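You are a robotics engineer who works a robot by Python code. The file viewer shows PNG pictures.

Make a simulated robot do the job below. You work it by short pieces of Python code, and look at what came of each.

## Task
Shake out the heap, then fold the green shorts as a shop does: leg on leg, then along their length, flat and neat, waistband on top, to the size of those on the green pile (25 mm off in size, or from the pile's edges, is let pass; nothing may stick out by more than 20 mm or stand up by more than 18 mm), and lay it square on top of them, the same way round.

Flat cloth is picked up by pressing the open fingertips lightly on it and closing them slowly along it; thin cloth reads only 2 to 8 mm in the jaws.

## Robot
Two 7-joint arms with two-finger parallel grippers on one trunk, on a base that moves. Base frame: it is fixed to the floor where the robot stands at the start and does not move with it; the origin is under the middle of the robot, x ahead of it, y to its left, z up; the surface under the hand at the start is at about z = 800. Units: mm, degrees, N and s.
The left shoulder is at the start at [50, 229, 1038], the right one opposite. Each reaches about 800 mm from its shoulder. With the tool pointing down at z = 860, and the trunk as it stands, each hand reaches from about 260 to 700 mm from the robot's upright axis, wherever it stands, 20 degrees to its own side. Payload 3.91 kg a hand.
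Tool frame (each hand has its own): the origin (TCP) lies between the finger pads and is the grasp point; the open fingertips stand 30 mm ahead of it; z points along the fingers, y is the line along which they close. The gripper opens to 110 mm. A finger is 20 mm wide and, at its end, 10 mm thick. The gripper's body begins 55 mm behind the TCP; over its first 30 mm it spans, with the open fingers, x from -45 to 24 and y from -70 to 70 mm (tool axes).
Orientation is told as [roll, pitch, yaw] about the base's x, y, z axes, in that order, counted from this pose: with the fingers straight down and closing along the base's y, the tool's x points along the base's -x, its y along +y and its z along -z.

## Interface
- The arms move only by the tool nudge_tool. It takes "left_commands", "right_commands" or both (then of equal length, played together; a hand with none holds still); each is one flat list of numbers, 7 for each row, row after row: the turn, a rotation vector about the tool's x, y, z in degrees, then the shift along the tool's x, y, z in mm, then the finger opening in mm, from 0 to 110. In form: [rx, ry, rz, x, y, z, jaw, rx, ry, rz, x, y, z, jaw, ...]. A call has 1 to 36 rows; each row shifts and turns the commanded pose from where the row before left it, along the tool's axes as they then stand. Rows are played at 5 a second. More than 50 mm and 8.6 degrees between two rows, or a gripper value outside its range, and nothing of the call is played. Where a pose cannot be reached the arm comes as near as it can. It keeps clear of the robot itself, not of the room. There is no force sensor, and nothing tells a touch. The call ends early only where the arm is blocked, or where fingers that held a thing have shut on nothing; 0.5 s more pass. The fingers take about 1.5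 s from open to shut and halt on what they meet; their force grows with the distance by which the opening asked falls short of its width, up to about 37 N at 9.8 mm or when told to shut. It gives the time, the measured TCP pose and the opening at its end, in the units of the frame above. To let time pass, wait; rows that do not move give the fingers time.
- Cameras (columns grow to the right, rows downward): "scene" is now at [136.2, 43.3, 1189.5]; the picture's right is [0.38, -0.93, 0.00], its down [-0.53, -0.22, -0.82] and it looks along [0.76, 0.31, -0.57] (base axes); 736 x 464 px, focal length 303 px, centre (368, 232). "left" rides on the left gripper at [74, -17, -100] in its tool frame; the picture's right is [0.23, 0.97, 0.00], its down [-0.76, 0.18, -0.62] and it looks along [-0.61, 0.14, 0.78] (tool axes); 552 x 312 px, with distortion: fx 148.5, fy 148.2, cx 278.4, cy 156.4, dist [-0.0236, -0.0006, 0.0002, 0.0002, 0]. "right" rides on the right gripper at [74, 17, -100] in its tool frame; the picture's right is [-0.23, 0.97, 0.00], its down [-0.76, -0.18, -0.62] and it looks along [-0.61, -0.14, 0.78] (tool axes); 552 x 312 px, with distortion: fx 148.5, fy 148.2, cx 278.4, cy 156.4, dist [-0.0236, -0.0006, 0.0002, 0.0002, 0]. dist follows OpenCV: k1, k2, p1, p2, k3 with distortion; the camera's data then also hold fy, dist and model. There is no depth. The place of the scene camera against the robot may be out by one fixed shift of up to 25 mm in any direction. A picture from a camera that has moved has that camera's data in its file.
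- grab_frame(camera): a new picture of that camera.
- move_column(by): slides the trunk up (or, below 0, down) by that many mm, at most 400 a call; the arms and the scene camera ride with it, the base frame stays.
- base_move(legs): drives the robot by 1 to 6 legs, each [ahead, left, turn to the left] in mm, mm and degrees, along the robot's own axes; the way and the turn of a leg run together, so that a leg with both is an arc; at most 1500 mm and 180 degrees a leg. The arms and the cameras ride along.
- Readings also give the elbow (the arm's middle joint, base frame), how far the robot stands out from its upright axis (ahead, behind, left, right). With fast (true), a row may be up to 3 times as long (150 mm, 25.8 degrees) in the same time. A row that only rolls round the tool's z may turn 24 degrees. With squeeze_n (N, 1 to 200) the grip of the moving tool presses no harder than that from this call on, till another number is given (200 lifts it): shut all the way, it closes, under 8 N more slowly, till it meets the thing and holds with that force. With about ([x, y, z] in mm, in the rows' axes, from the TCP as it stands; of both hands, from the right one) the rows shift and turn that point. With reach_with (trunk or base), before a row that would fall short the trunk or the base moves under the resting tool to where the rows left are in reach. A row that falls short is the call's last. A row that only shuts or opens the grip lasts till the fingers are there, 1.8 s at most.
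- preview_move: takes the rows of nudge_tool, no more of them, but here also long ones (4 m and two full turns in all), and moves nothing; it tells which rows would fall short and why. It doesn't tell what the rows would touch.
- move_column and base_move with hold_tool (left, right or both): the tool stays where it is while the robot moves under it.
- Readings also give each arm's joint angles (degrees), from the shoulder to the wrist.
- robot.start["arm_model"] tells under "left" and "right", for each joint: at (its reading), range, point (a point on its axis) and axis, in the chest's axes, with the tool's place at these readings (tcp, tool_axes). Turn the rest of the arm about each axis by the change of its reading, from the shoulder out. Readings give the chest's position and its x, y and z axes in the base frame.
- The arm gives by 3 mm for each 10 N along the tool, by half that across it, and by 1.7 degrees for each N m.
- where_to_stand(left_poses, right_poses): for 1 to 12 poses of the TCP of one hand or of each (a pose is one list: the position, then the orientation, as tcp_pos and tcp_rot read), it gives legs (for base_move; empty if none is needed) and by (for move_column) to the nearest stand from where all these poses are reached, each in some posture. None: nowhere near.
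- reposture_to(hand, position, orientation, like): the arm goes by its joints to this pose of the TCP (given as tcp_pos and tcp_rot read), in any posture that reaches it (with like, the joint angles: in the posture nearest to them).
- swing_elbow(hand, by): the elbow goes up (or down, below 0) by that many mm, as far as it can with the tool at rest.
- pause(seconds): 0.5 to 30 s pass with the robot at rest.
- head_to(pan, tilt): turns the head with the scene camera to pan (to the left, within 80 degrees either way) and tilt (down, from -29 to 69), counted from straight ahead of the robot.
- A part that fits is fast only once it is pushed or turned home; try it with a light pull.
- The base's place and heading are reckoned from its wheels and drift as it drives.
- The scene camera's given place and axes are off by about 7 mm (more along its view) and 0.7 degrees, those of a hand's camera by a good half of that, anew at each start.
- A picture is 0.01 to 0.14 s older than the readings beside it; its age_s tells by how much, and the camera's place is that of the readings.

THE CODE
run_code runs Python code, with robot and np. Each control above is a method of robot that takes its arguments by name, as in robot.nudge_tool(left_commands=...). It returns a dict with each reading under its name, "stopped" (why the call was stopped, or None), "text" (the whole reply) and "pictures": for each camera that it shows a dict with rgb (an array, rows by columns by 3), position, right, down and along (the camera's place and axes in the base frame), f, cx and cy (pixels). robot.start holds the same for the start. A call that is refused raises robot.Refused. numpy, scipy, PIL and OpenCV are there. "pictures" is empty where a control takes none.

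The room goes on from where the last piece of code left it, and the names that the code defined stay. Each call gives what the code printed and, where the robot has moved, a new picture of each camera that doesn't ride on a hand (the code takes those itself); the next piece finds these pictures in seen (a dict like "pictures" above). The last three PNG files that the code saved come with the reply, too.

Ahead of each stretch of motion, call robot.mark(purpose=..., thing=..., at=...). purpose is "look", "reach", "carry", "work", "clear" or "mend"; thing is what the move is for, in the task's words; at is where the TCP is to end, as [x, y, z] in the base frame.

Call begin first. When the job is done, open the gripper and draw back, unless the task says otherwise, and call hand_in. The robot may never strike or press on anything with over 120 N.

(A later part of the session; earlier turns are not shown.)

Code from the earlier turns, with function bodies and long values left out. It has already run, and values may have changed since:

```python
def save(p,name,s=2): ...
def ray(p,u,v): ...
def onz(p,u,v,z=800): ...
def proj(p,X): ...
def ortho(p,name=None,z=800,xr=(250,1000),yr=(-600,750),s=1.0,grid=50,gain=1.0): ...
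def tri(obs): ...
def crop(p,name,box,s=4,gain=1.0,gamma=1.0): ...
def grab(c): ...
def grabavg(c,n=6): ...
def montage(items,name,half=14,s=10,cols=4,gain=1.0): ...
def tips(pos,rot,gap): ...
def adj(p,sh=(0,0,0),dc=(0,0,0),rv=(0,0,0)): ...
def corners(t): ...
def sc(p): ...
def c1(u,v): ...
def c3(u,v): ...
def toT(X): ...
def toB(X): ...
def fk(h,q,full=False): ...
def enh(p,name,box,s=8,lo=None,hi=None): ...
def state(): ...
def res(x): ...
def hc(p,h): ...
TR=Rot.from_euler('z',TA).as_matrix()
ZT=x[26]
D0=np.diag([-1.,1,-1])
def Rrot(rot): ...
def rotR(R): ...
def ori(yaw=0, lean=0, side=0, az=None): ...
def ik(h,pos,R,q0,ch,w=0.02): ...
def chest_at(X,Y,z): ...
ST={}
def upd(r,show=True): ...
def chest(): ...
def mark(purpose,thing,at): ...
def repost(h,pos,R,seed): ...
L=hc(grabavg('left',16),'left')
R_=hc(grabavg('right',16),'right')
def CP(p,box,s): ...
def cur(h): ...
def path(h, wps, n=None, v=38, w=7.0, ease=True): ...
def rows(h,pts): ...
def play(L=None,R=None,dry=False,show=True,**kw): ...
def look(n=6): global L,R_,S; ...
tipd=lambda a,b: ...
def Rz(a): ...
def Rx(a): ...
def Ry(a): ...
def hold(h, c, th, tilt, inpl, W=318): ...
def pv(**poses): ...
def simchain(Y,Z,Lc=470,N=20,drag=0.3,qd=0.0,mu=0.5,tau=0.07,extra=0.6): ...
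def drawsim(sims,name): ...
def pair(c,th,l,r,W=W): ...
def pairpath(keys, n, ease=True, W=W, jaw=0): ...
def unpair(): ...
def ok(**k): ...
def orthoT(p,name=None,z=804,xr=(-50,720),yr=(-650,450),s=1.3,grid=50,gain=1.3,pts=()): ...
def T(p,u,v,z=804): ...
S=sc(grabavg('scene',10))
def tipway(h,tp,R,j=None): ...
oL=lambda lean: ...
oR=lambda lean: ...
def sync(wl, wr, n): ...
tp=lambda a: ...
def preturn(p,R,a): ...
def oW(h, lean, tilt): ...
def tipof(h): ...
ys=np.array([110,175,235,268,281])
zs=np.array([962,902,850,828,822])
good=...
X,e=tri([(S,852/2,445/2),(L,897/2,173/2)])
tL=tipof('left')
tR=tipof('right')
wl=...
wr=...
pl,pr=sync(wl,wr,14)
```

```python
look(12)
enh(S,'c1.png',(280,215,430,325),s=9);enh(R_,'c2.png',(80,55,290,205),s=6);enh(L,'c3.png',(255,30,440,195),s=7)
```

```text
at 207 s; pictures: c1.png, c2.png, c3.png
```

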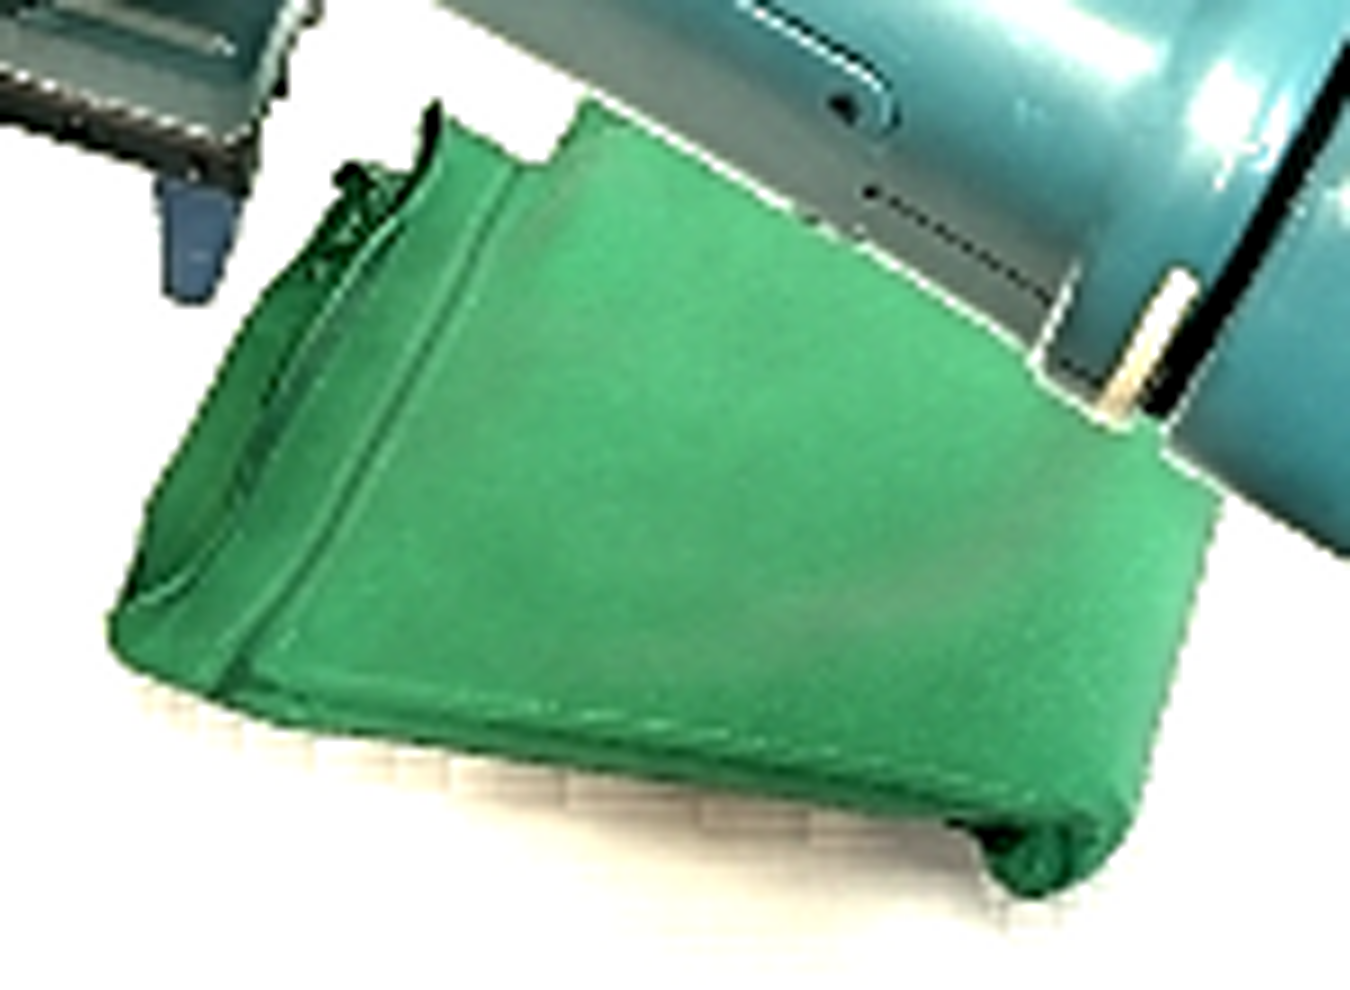

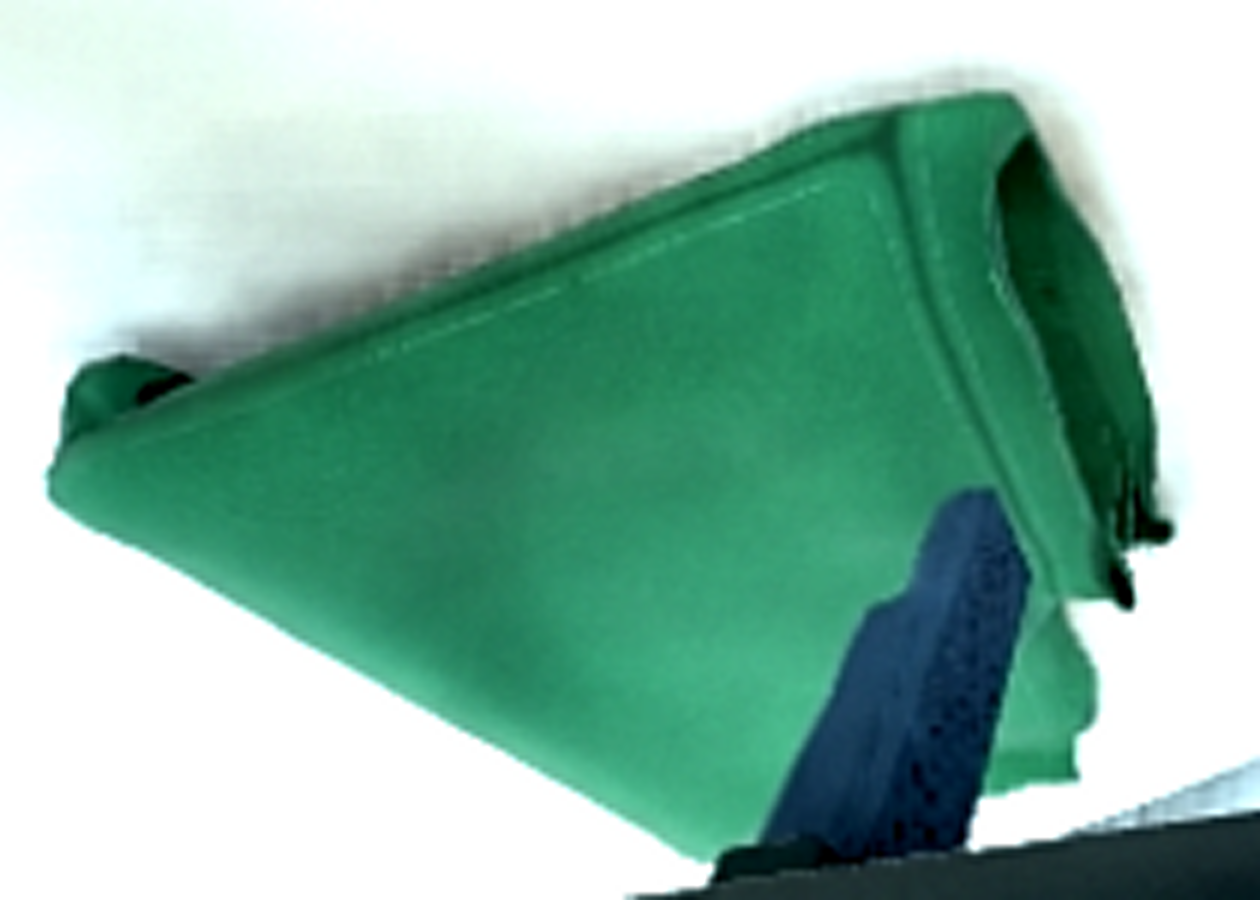

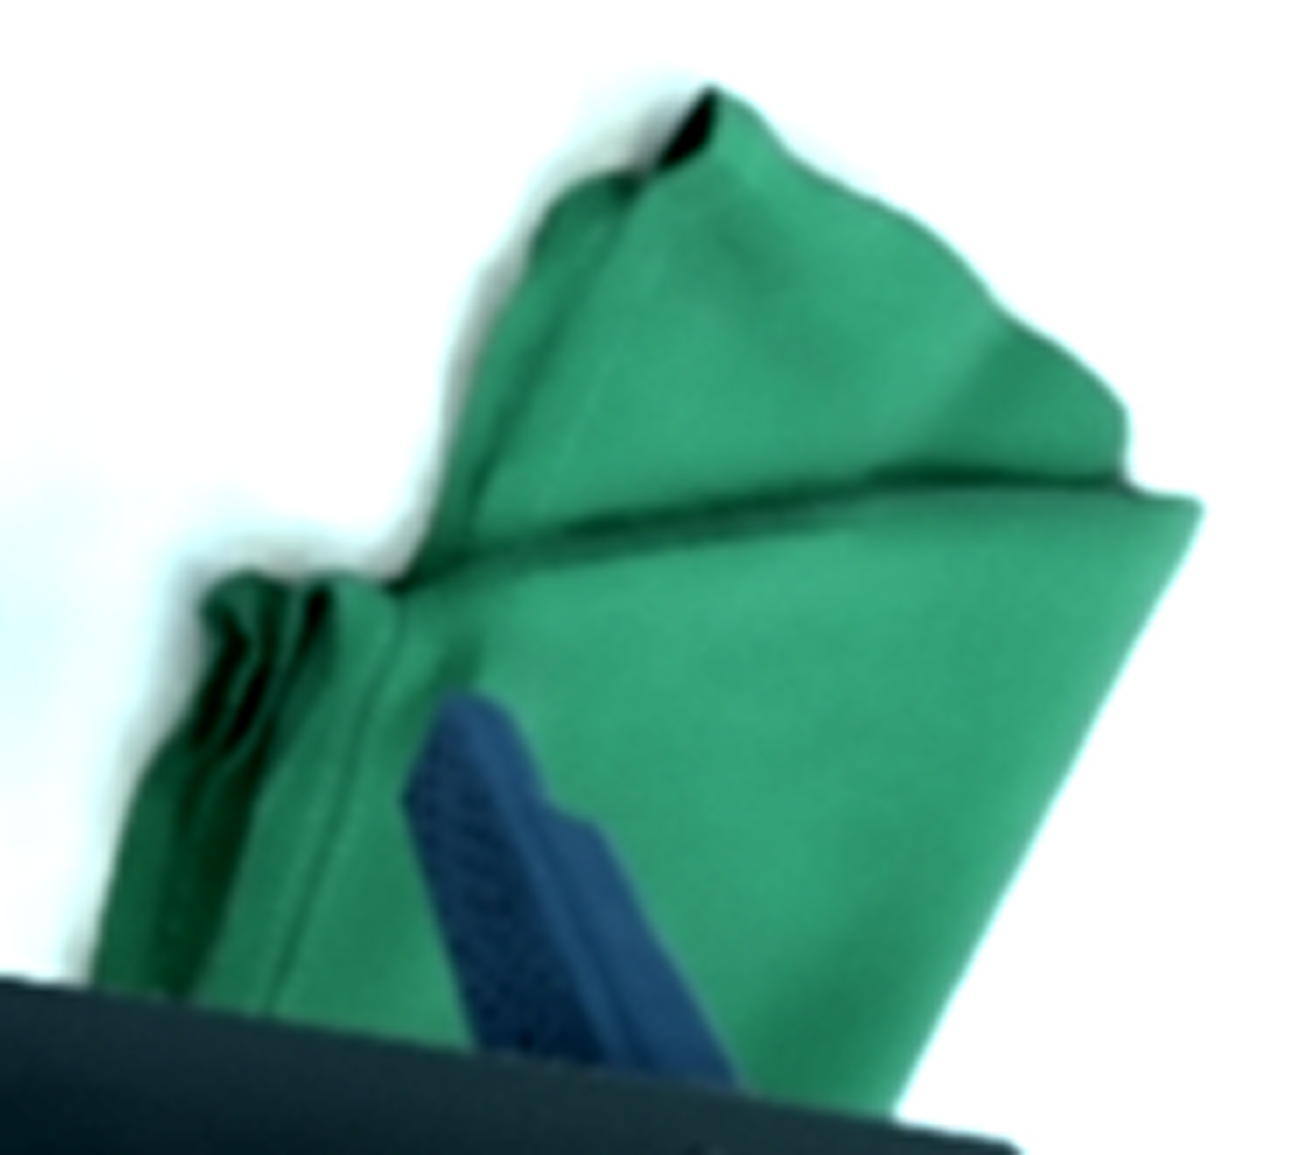

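```python
cs=CP(S,(280,215),9);cr=CP(R_,(80,55),6);cl=CP(L,(255,30),7)
for n,o in dict(wb_far_top=[cs(438,103),cr(1128,607),cl(325,580)],wb_far_bot=[cs(338,175),cr(1170,530),cl(205,600)],wb_near=[cs(110,625),cr(1015,97)],seamjoin=[cs(238,668),cr(880,148)],seam_far=[cs(518,170),cr(1060,598),cl(400,595)],foldbottom=[cs(1035,895),cr(125,357)],foldtop=[cs(1110,800),cr(70,455)],gape=[cs(190,575),cr(995,190)],hemcorner=[cr(1078,778),cl(713,88)]).items():
    X,e=tri(o);print(n,toT(X),e)
orthoT(L,'o1.png',xr=(250,680),yr=(0,400),s=2.2,z=815,gain=1.7)
orthoT(R_,'o2.png',xr=(250,680),yr=(0,400),s=2.2,z=820,gain=1.7)
```

```text
wb_far_top [484.  294.1 829.1] [2.  0.7 1.7]
wb_far_bot [472.6 320.4 809.2] [3.2 1.7 3. ]
wb_near [301.7 322.3 815.6] [2.6 2.6]
seamjoin [299.8 289.1 813.3] [0.3 0.3]
seam_far [484.1 270.4 810.8] [4.8 1.8 3.2]
foldbottom [283.5 103.9 799.8] [1.5 1.5]
foldtop [291.1  91.3 823.7] [3.9 3.9]
gape [321.2 309.8 813.8] [2. 2.]
hemcorner [608.7 231.9 825.6] [0.8 0.8]
at 207 s; pictures: o1.png, o2.png
```

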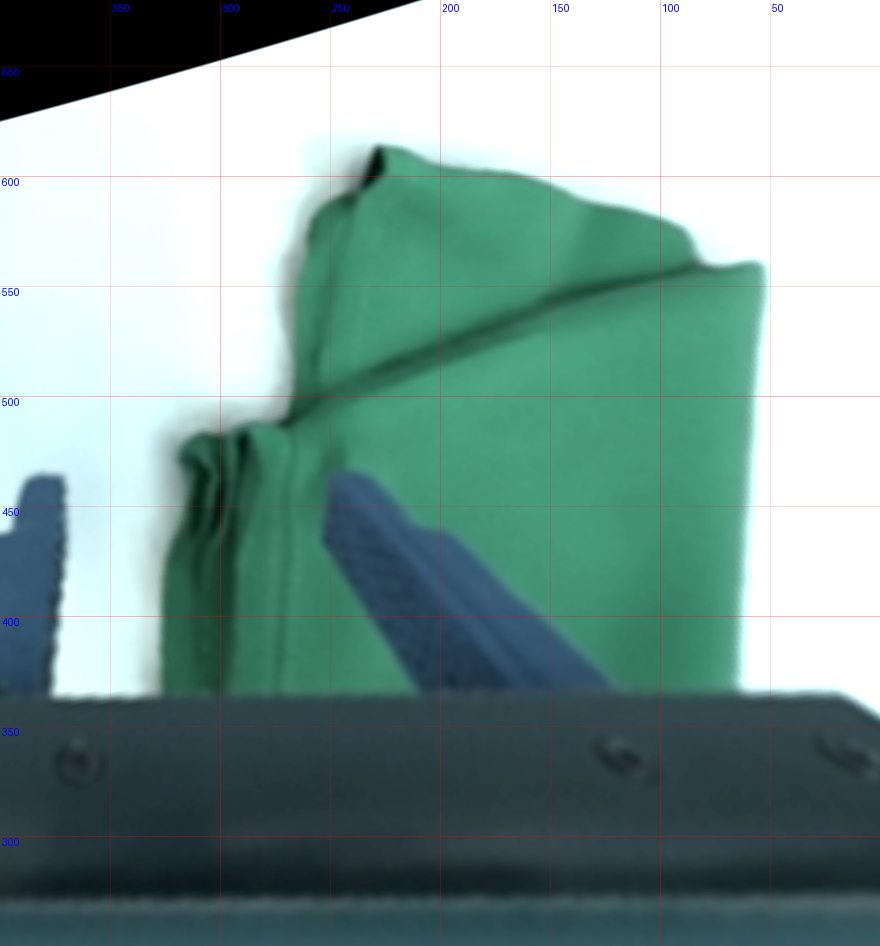

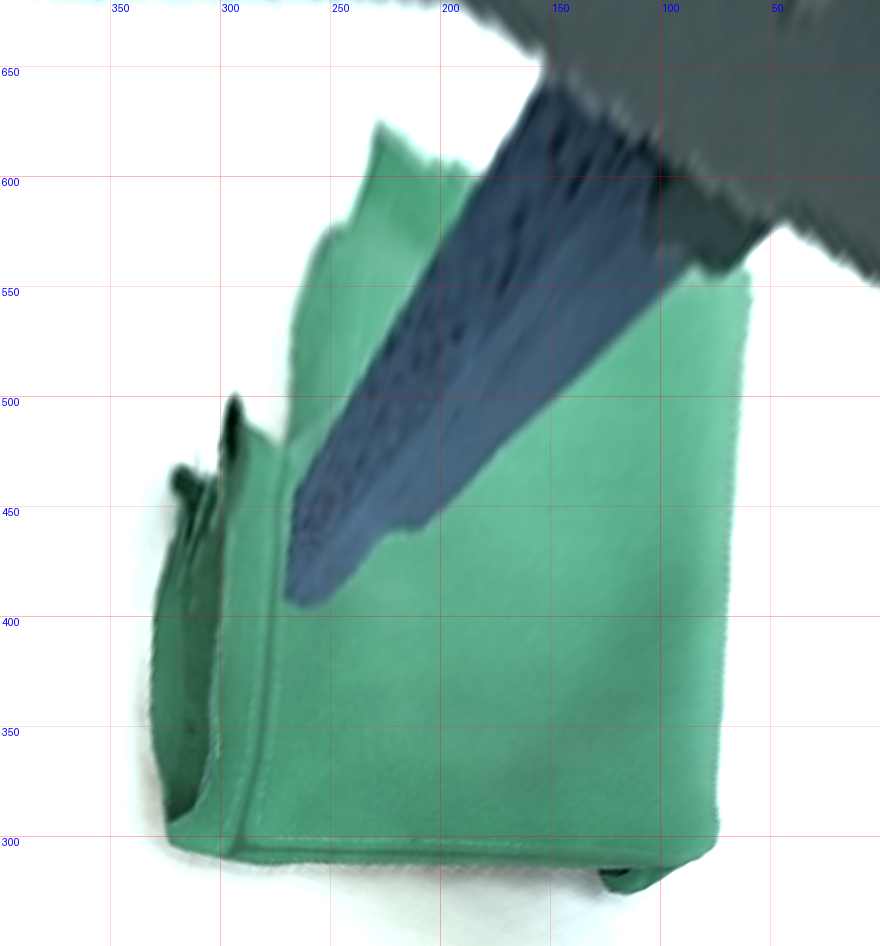

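```python
mark('reach','length fold of the green shorts',[497,-18,966])
r=upd(robot.base_move(legs=[[5,-30,-28]]))
r=upd(robot.head_to(pan=12,tilt=42),False)
look(8);save(S,'s.png',2);save(L,'l.png',2);save(R_,'r.png',2)
```

```text
left T [497.4 -12.8 965.4] z [0.33, -0.17, -0.93] y [-0.46, -0.89, -0.0] gap 64.0 q [68, 21, -54, 64, 50, -84, -156] elb [ 241.  241. 1076.]
right T [363.7  37.1 966.6] z [0.39, 0.07, -0.92] y [0.44, 0.86, 0.26] gap 64.0 q [68, -16, -64, 62, 41, -87, 77] elb [  85. -186. 1072.]
t 209.2 chest [-178.5   45.4 1174.7] head [4.0, 41.1] out [710.0, 300.0, 400.0, 300.0]
at 210 s; pictures: scene, s.png, l.png, r.png
```

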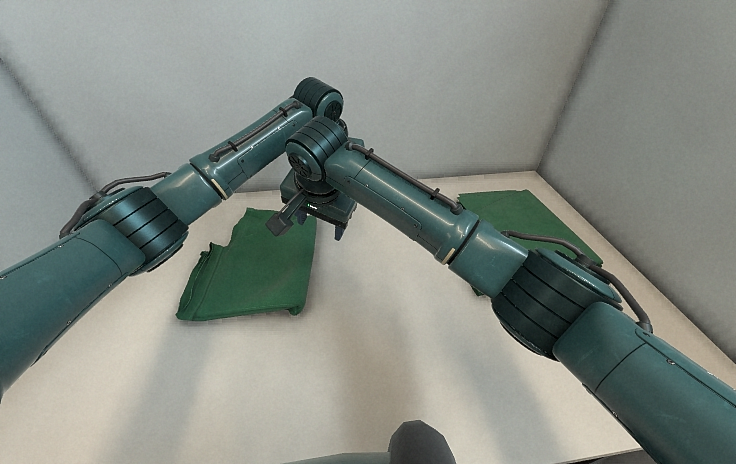

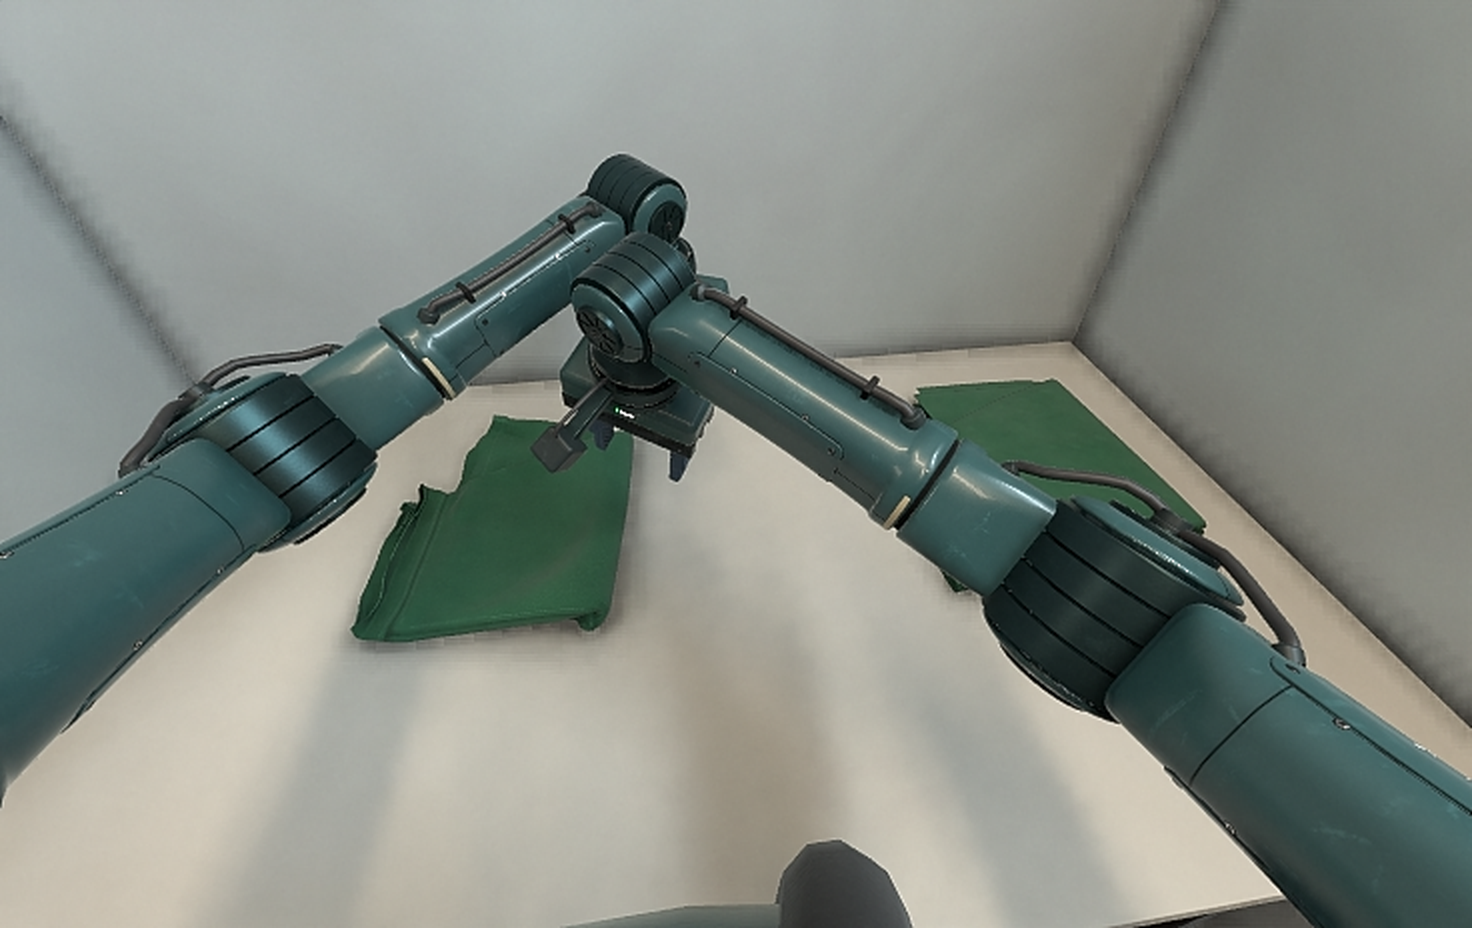

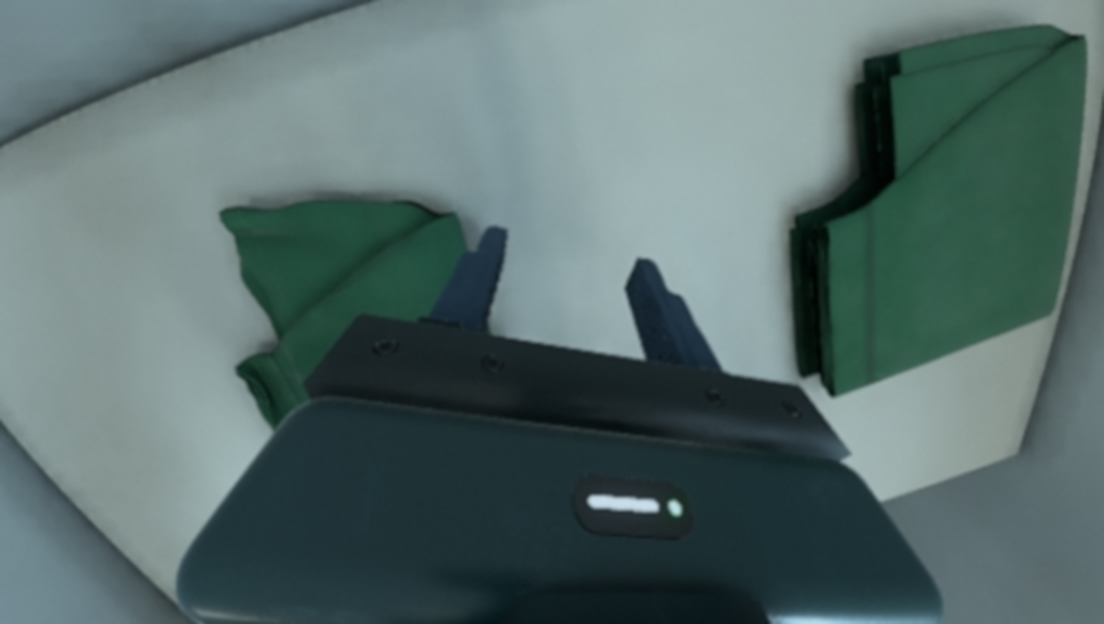

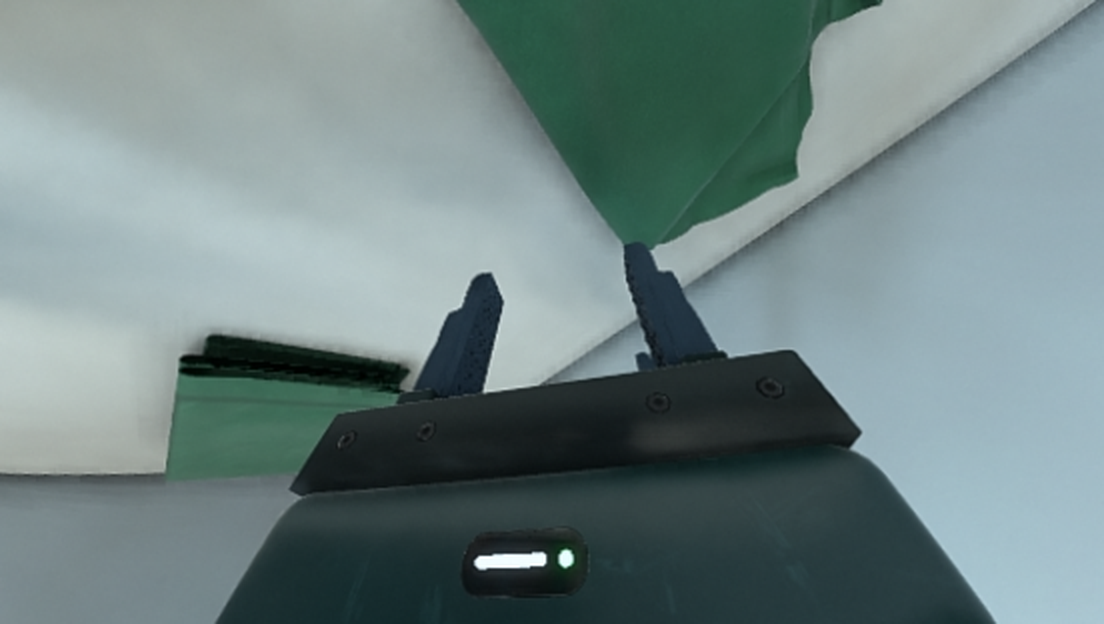

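```python
look(12)
Lpile=L
orthoT(L,'o1.png',xr=(220,660),yr=(-600,-200),s=2.4,z=840,gain=1.8)
orthoT(S,'o2.png',xr=(220,660),yr=(0,400),s=2.4,z=818,gain=1.6)
orthoT(R_,'o3.png',xr=(220,660),yr=(0,400),s=2.4,z=818,gain=1.6)
print('fold far corner',T(L,456/2,213/2,815),'table corner',T(L,1018/2,452/2,ZT),T(S,1071/2,341/2,ZT))
```

```text
fold far corner [554.3  46.9 815. ] table corner [   8.8 -655.   801.5] [ 705.8 -644.6  801.5]
at 210 s; pictures: o1.png, o2.png, o3.png
```

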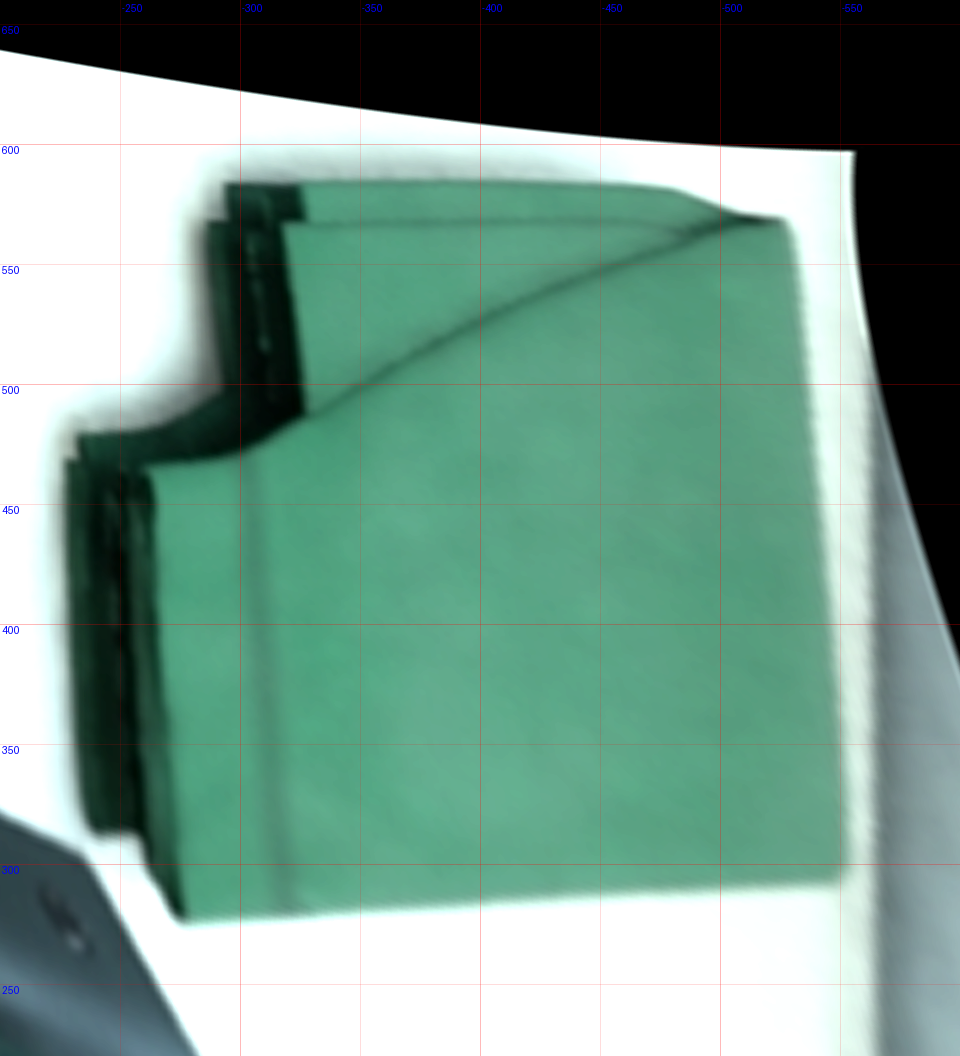

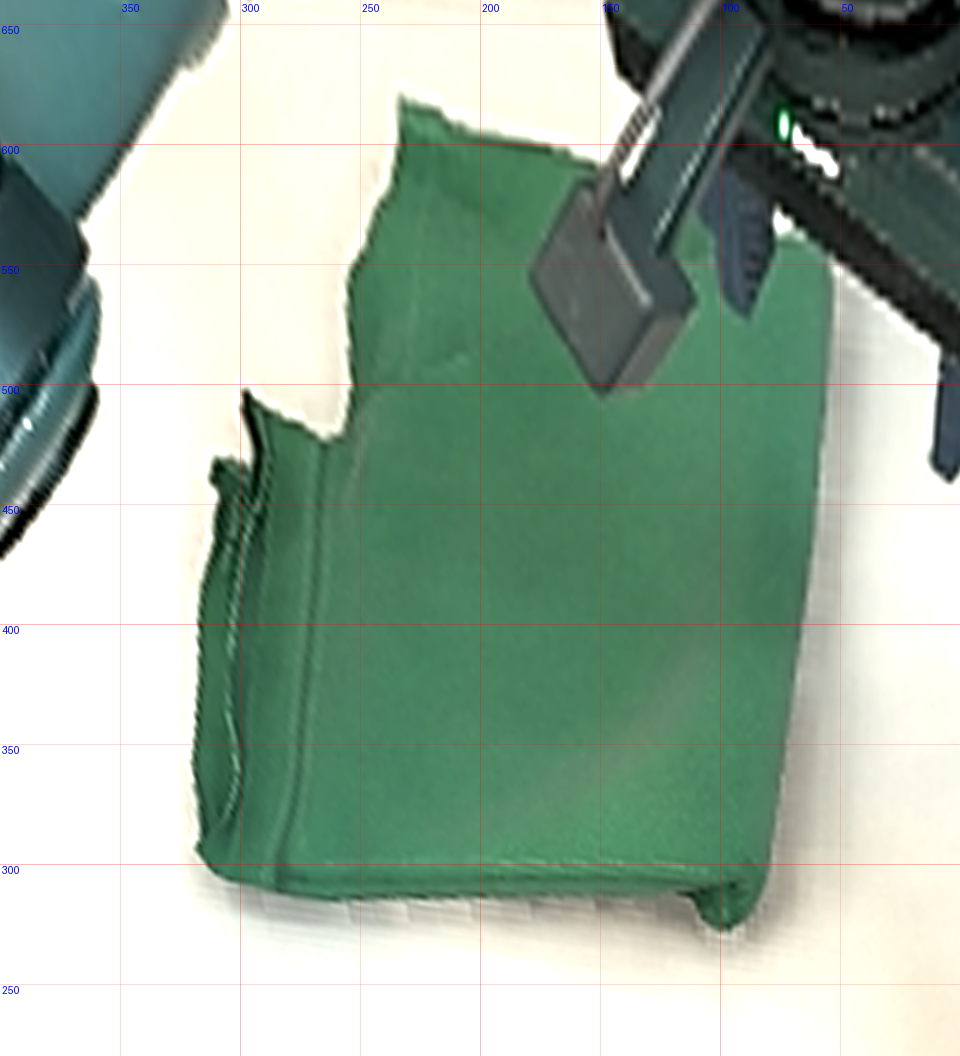

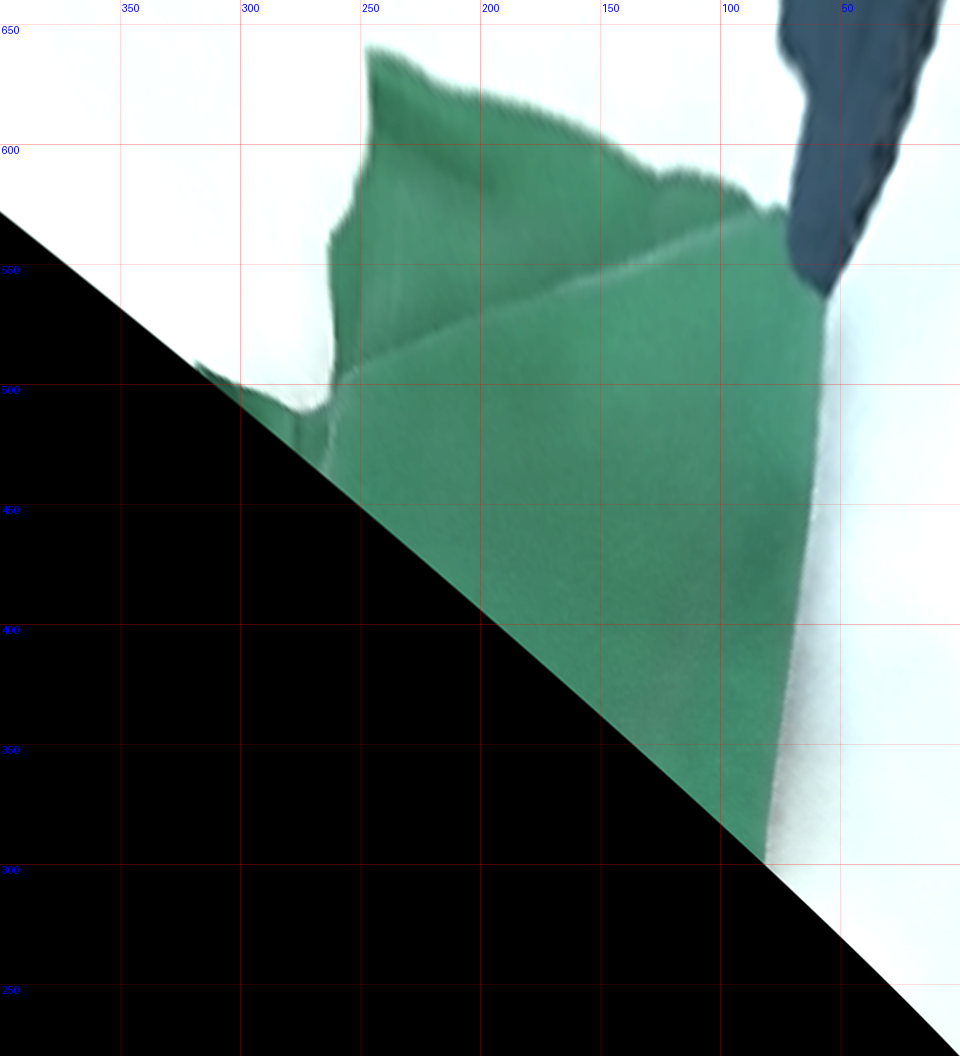

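```python
ZTL,ZTR=796.5,803.5
def scoop(h,X,Yi,g,al,lean,zt,th=13,dz=0):
    R=oW(h,lean,al);a=np.radians(al)
    tip=np.array([X,Yi-g/2*np.cos(a),zt+th+10*np.sin(np.radians(lean))-g/2*np.sin(a)+dz])
    return tipway(h,tip,R,g)
def scoopseq(h,X,Yi,g0,lean,zt,dz):
    out=[]
    for g in np.linspace(g0,14,8)[1:]:
        al=min(26,np.degrees(np.arcsin(13/(g+10))));out.append(scoop(h,X,Yi,g,al,lean,zt,dz=dz))
    p,R,_=out[-1];return out+[(p,R,0),(p,R,0)]
gl=scoop('left',512,103,60,11,21,ZTL,dz=-3);gr=scoop('right',342,117,58,11,17,ZTR,dz=-3)
wl=[(gl[0]+[0,-6,55],gl[1],60),gl];wr=[(gr[0]+[0,-6,55],gr[1],58),gr]
pl,pr=sync(wl,wr,12)
sl=scoopseq('left',512,103,60,21,ZTL,-2);sr=scoopseq('right',342,117,58,17,ZTR,-2)
print(gl[0],gr[0],ok(L=pl+sl,R=pr+sr))
```

```text
[501.2  68.2 831.9] [333.2  83.1 839.1] True
at 210 s; pictures: scene
```

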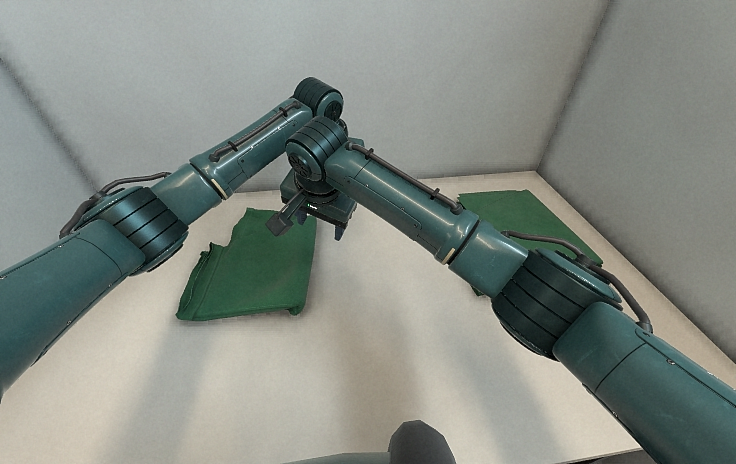

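```python
def pose6(w): return [float(v) for v in toB(w[0])]+[float(v) for v in rotR(w[1])]
def oP(h,lean,tilt,yaw=4): return TR@Rz(yaw)@Rx(tilt)@Ry(-lean)@Rz(-180 if h=='left' else 0)@D0
for tl_e in(10,0,-10):
    lp_=[pose6(tipway('left',[493,-275,1075],oP('left',24,0))),pose6(tipway('left',[508,-490,870],oP('left',24,tl_e)))]
    rp_=[pose6(tipway('right',[322,-285,1070],oP('right',20,0))),pose6(tipway('right',[337,-488,870],oP('right',20,10)))]
    print(tl_e,robot.where_to_stand(left_poses=lp_,right_poses=rp_)['text'].replace('\n',' '))
def stand(X,Y,psi,z):
    A_=TR@Rz(psi);return (toB([X,Y,z]),A_.T)
for X,Y,psi,z in((-175,-230,-38,1130),(-170,-210,-42,1130),(-170,-250,-33,1130),(-165,-230,-38,1100)):
    ch=stand(X,Y,psi,z);print(X,Y,psi,z)
    for h,t,R,seed in(('left',[493,-275,1075],oP('left',24,0),[68,10,-54,64,50,-84,-120]),('left',[508,-490,870],oP('left',24,0),[68,0,-54,40,40,-74,-120]),('right',[322,-285,1070],oP('right',20,0),[68,-10,-64,62,41,-87,70]),('right',[337,-488,870],oP('right',20,10),[60,0,-64,50,41,-77,70])):
        w=tipway(h,t,R);q,e,el=ik(h,toB(w[0]),R,seed,ch);print('  ',h,q.round(),round(e,1),el.round())
```

```text
10 legs: None by: None
0 legs: None by: None
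-10 legs: None by: None
-175 -230 -38 1130
   left [  84.   48.  -53.   87.   57. -114. -115.] 0.0 [ 313.  -42. 1118.]
   left [  74.    9.  -57.   38.   34.  -85. -115.] 0.0 [ 260. -241. 1055.]
   right [114. -22. -90.  58. 101. -78.  40.] 10.5 [   8. -489. 1246.]
   right [ 68.  -4. -61.  59.  60. -80.  13.] 0.0 [ -26. -589. 1023.]
-170 -210 -42 1130
   left [  85.   52.  -55.   90.   60. -114. -111.] 0.0 [ 328.  -33. 1124.]
   left [  73.   12.  -56.   42.   34.  -87. -112.] 0.0 [ 274. -233. 1050.]
   right [115. -22. -90.  59. 102. -76.  37.] 15.3 [  -6. -481. 1247.]
   right [ 69.  -8. -60.  52.  61. -80.   7.] 0.0 [ -31. -561. 1030.]
-170 -250 -33 1130
   left [  83.   43.  -51.   86.   55. -114. -117.] 0.0 [ 305.  -48. 1114.]
   left [  75.    4.  -58.   36.   34.  -84. -116.] 0.0 [ 252. -246. 1058.]
   right [103. -22. -75.  59.  81. -91.  45.] 0.1 [  48. -502. 1199.]
   right [ 66.   4. -62.  70.  60. -82.  21.] 0.0 [ -13. -627. 1012.]
-165 -230 -38 1100
   left [  93.   49.  -61.   87.   64. -114. -112.] 0.0 [ 322.  -38. 1120.]
   left [  75.   10.  -56.   44.   35.  -90. -113.] 0.0 [ 276. -235. 1031.]
   right [119. -22. -90.  56. 106. -79.  39.] 6.8 [   9. -483. 1237.]
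   right [ 70.  -2. -60.  64.  62. -84.  16.] 0.0 [ -19. -600. 1002.]
at 210 s; pictures: scene
```

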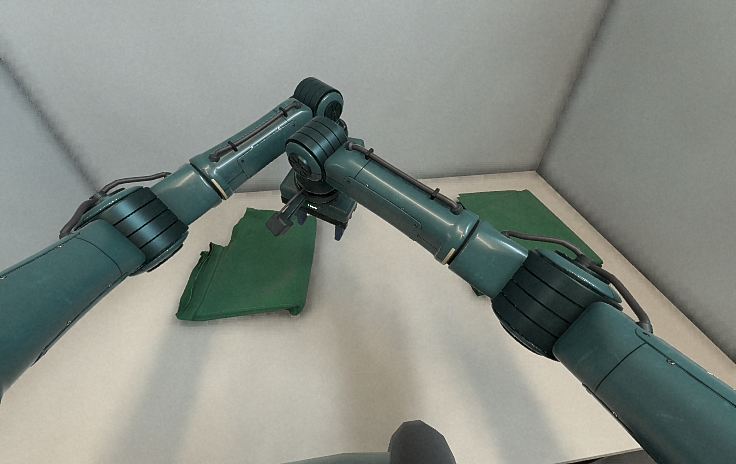

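```python
for t in([560,0,840],[590,50,840],[610,100,840],[480,-250,840],[500,-350,840],[500,-420,870],[508,-490,870],[450,-490,870]):
    w=robot.where_to_stand(left_poses=[pose6(tipway('left',t,oP('left',10,0)))])
    s=''
    if w['legs']:
        c=np.array([-178.5,45.4]);ps=-19.7
        for a,b,tn in w['legs']:
            c=c+(Rz(ps+tn/2)@[a,b,0])[:2];ps+=tn
        s=f'-> {c} {ps}'
    print(t,w['text'].replace('\n',' '),s)
```

```text
[560, 0, 840] legs: [[0.0, -75.0, 0.0], [0.0, 0.0, -60.0]] by: -100.0 -> [-203.8  -25.2] -79.7
[590, 50, 840] legs: [[0.0, -75.0, 0.0], [0.0, 0.0, -60.0]] by: -100.0 -> [-203.8  -25.2] -79.7
[610, 100, 840] legs: [[0.0, 0.0, -60.0]] by: -300.0 -> [-178.5   45.4] -79.7
[480, -250, 840] legs: [[0.0, -75.0, 0.0], [0.0, 0.0, -60.0]] by: 0.0 -> [-203.8  -25.2] -79.7
[500, -350, 840] legs: [[75.0, -300.0, 0.0], [0.0, 0.0, -60.0]] by: 0.0 -> [-209.  -262.3] -79.7
[500, -420, 870] legs: [[75.0, -300.0, 0.0], [0.0, 0.0, -60.0]] by: 0.0 -> [-209.  -262.3] -79.7
[508, -490, 870] legs: [[75.0, -300.0, 0.0], [0.0, 0.0, -60.0]] by: -100.0 -> [-209.  -262.3] -79.7
[450, -490, 870] legs: [[75.0, -300.0, 0.0], [0.0, 0.0, -60.0]] by: 0.0 -> [-209.  -262.3] -79.7
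at 210 s; pictures: scene
```

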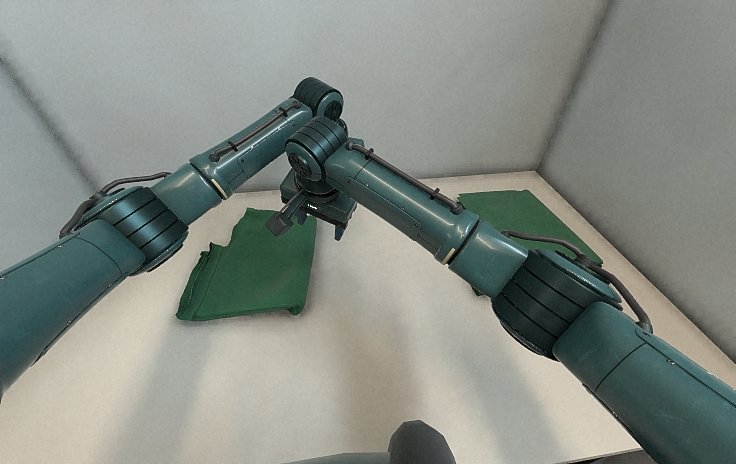

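```python
gl=scoop('left',505,103,60,11,21,ZTL,dz=-3);gr=scoop('right',340,117,58,11,15,ZTR,dz=-3)
wl=[(gl[0]+[0,-6,55],gl[1],60),gl];wr=[(gr[0]+[0,-6,55],gr[1],58),gr]
pl,pr=sync(wl,wr,13)
if ok(L=pl,R=pr):
    mark('reach','length fold of the green shorts',gl[0])
    print(gl[0],gr[0])
    play(L=pl,R=pr)
    look(3);enh(L,'l.png',(180,50,400,190),s=6);enh(R_,'r.png',(180,50,400,190),s=6)
```

```text
[494.2  68.2 831.9] [332.2  83.  839. ]
left T [494.7  69.  836.3] z [0.36, 0.18, -0.92] y [0.0, -0.98, -0.19] gap 60.5 q [58, 22, -60, 60, 34, -83, -131] elb [ 220.  253. 1029.]
right T [332.6  83.  842. ] z [0.26, 0.18, -0.95] y [-0.0, 0.98, 0.19] gap 57.7 q [58, -20, -72, 51, 45, -73, 47] elb [  63. -156. 1027.]
t 213.2 chest [-179.8   44.8 1175. ] head [12.0, 41.9] out [680.0, 300.0, 400.0, 300.0]
at 213 s; pictures: scene, l.png, r.png
```

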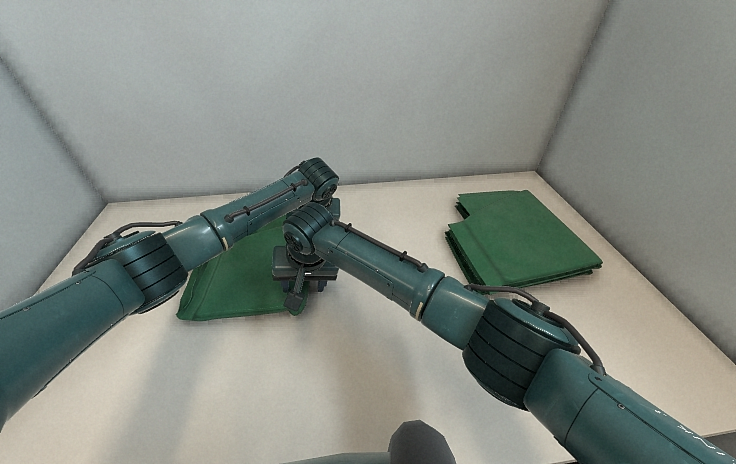

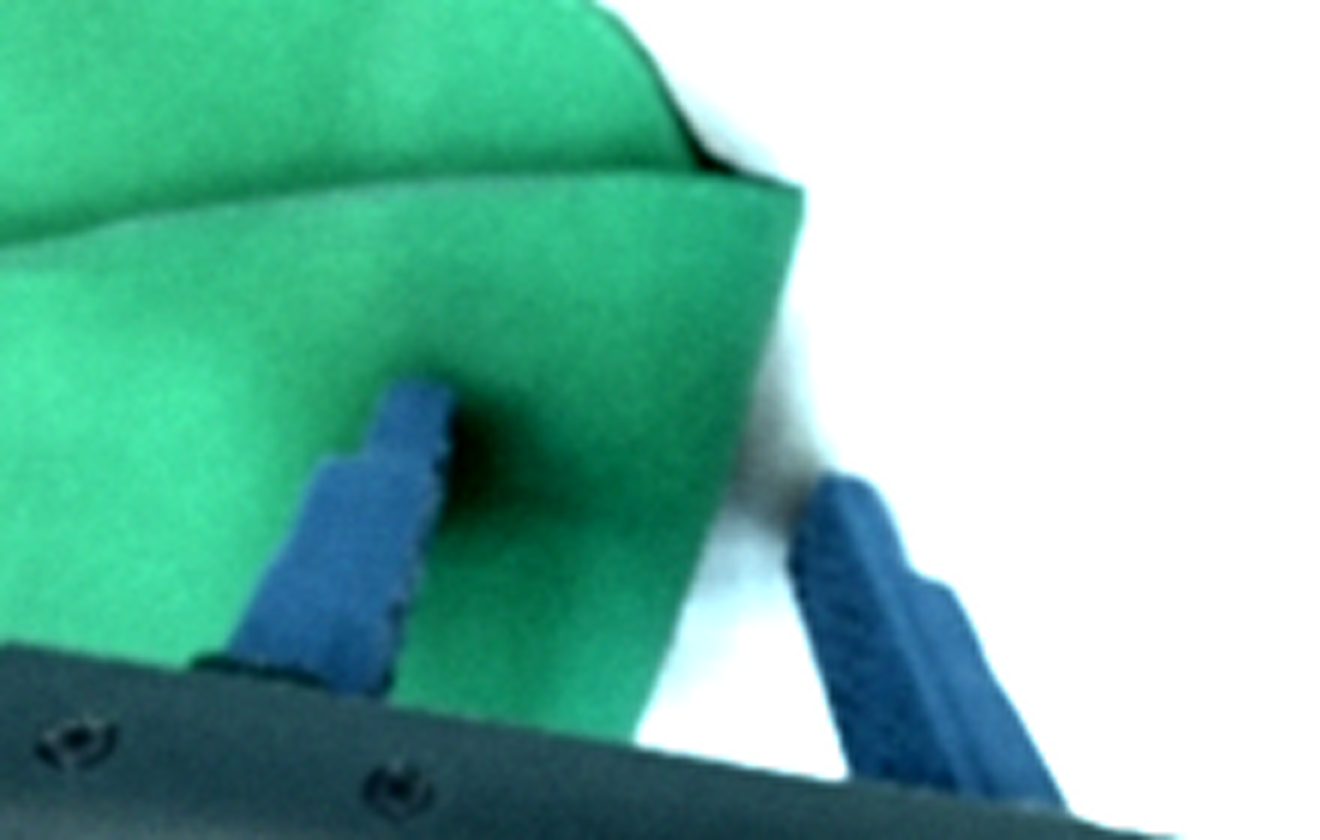

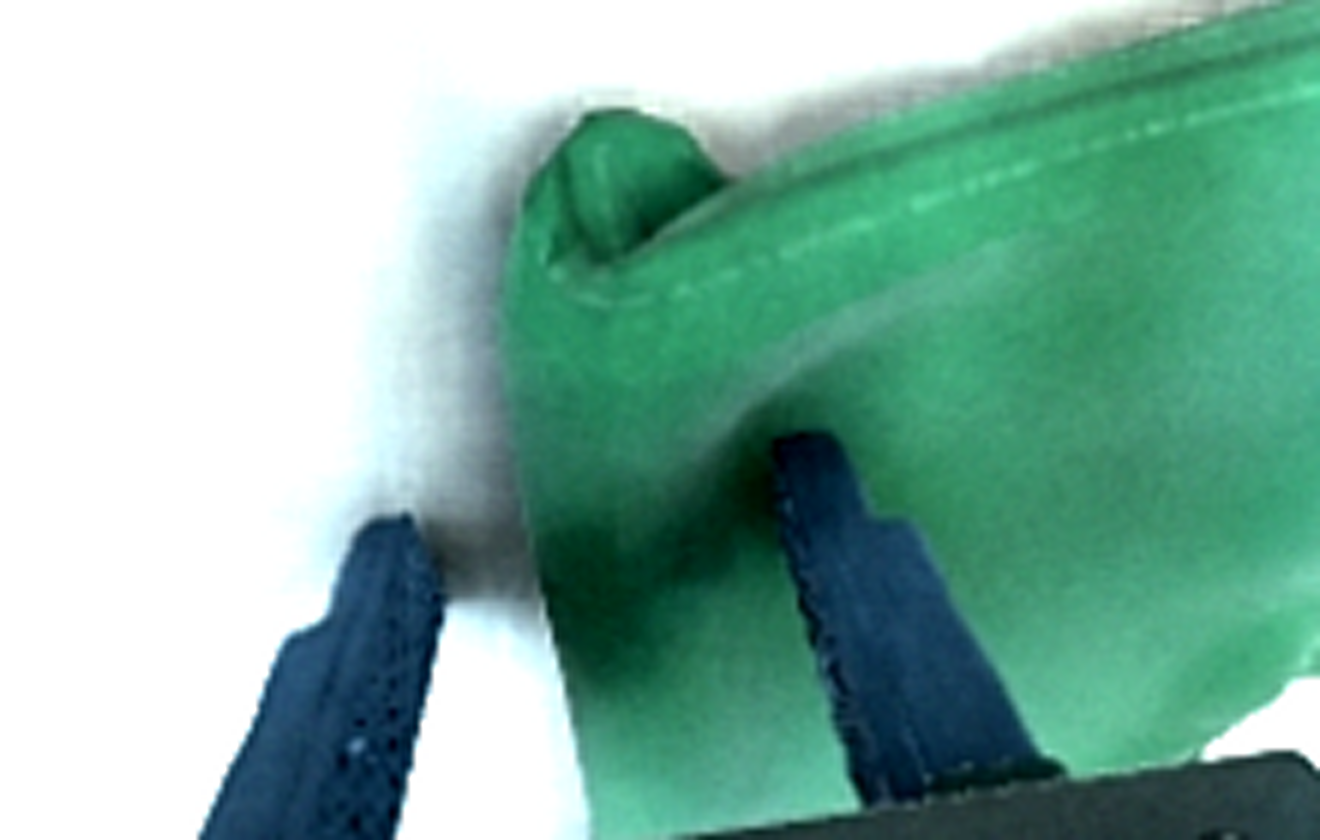

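```python
OVR={}
def cur(h):
    if h in OVR: return OVR[h]
    return toT(ST[h+'_tcp_pos']),Rrot(ST[h+'_tcp_rot'])
OVR.update(left=gl[:2],right=gr[:2])
sl=scoopseq('left',505,103,60,21,ZTL,-2);sr=scoopseq('right',340,117,58,15,ZTR,-2.5)
if ok(L=sl,R=sr):
    play(L=sl,R=sr)
    OVR.update(left=sl[-1][:2],right=sr[-1][:2]);print(sl[-1][0],sr[-1][0])
    look(3);enh(L,'l.png',(180,50,400,190),s=6);enh(R_,'r.png',(180,50,400,190),s=6)
```

```text
left T [493.8  85.  837.1] z [0.36, 0.42, -0.84] y [0.0, -0.89, -0.45] gap 8.6 q [62, 17, -67, 52, 28, -90, -133] elb [ 224.  223. 1038.]
right T [331.5 100.5 843.7] z [0.27, 0.43, -0.86] y [-0.01, 0.9, 0.45] gap 7.4 q [53, -16, -67, 56, 52, -64, 44] elb [  52. -174. 1006.]
t 216.3 chest [-179.6   44.7 1175.3] head [12.0, 41.9] out [690.0, 300.0, 370.0, 300.0]
[494.2  84.4 833.2] [332.2  98.  839.6]
at 216 s; pictures: scene, l.png, r.png
```

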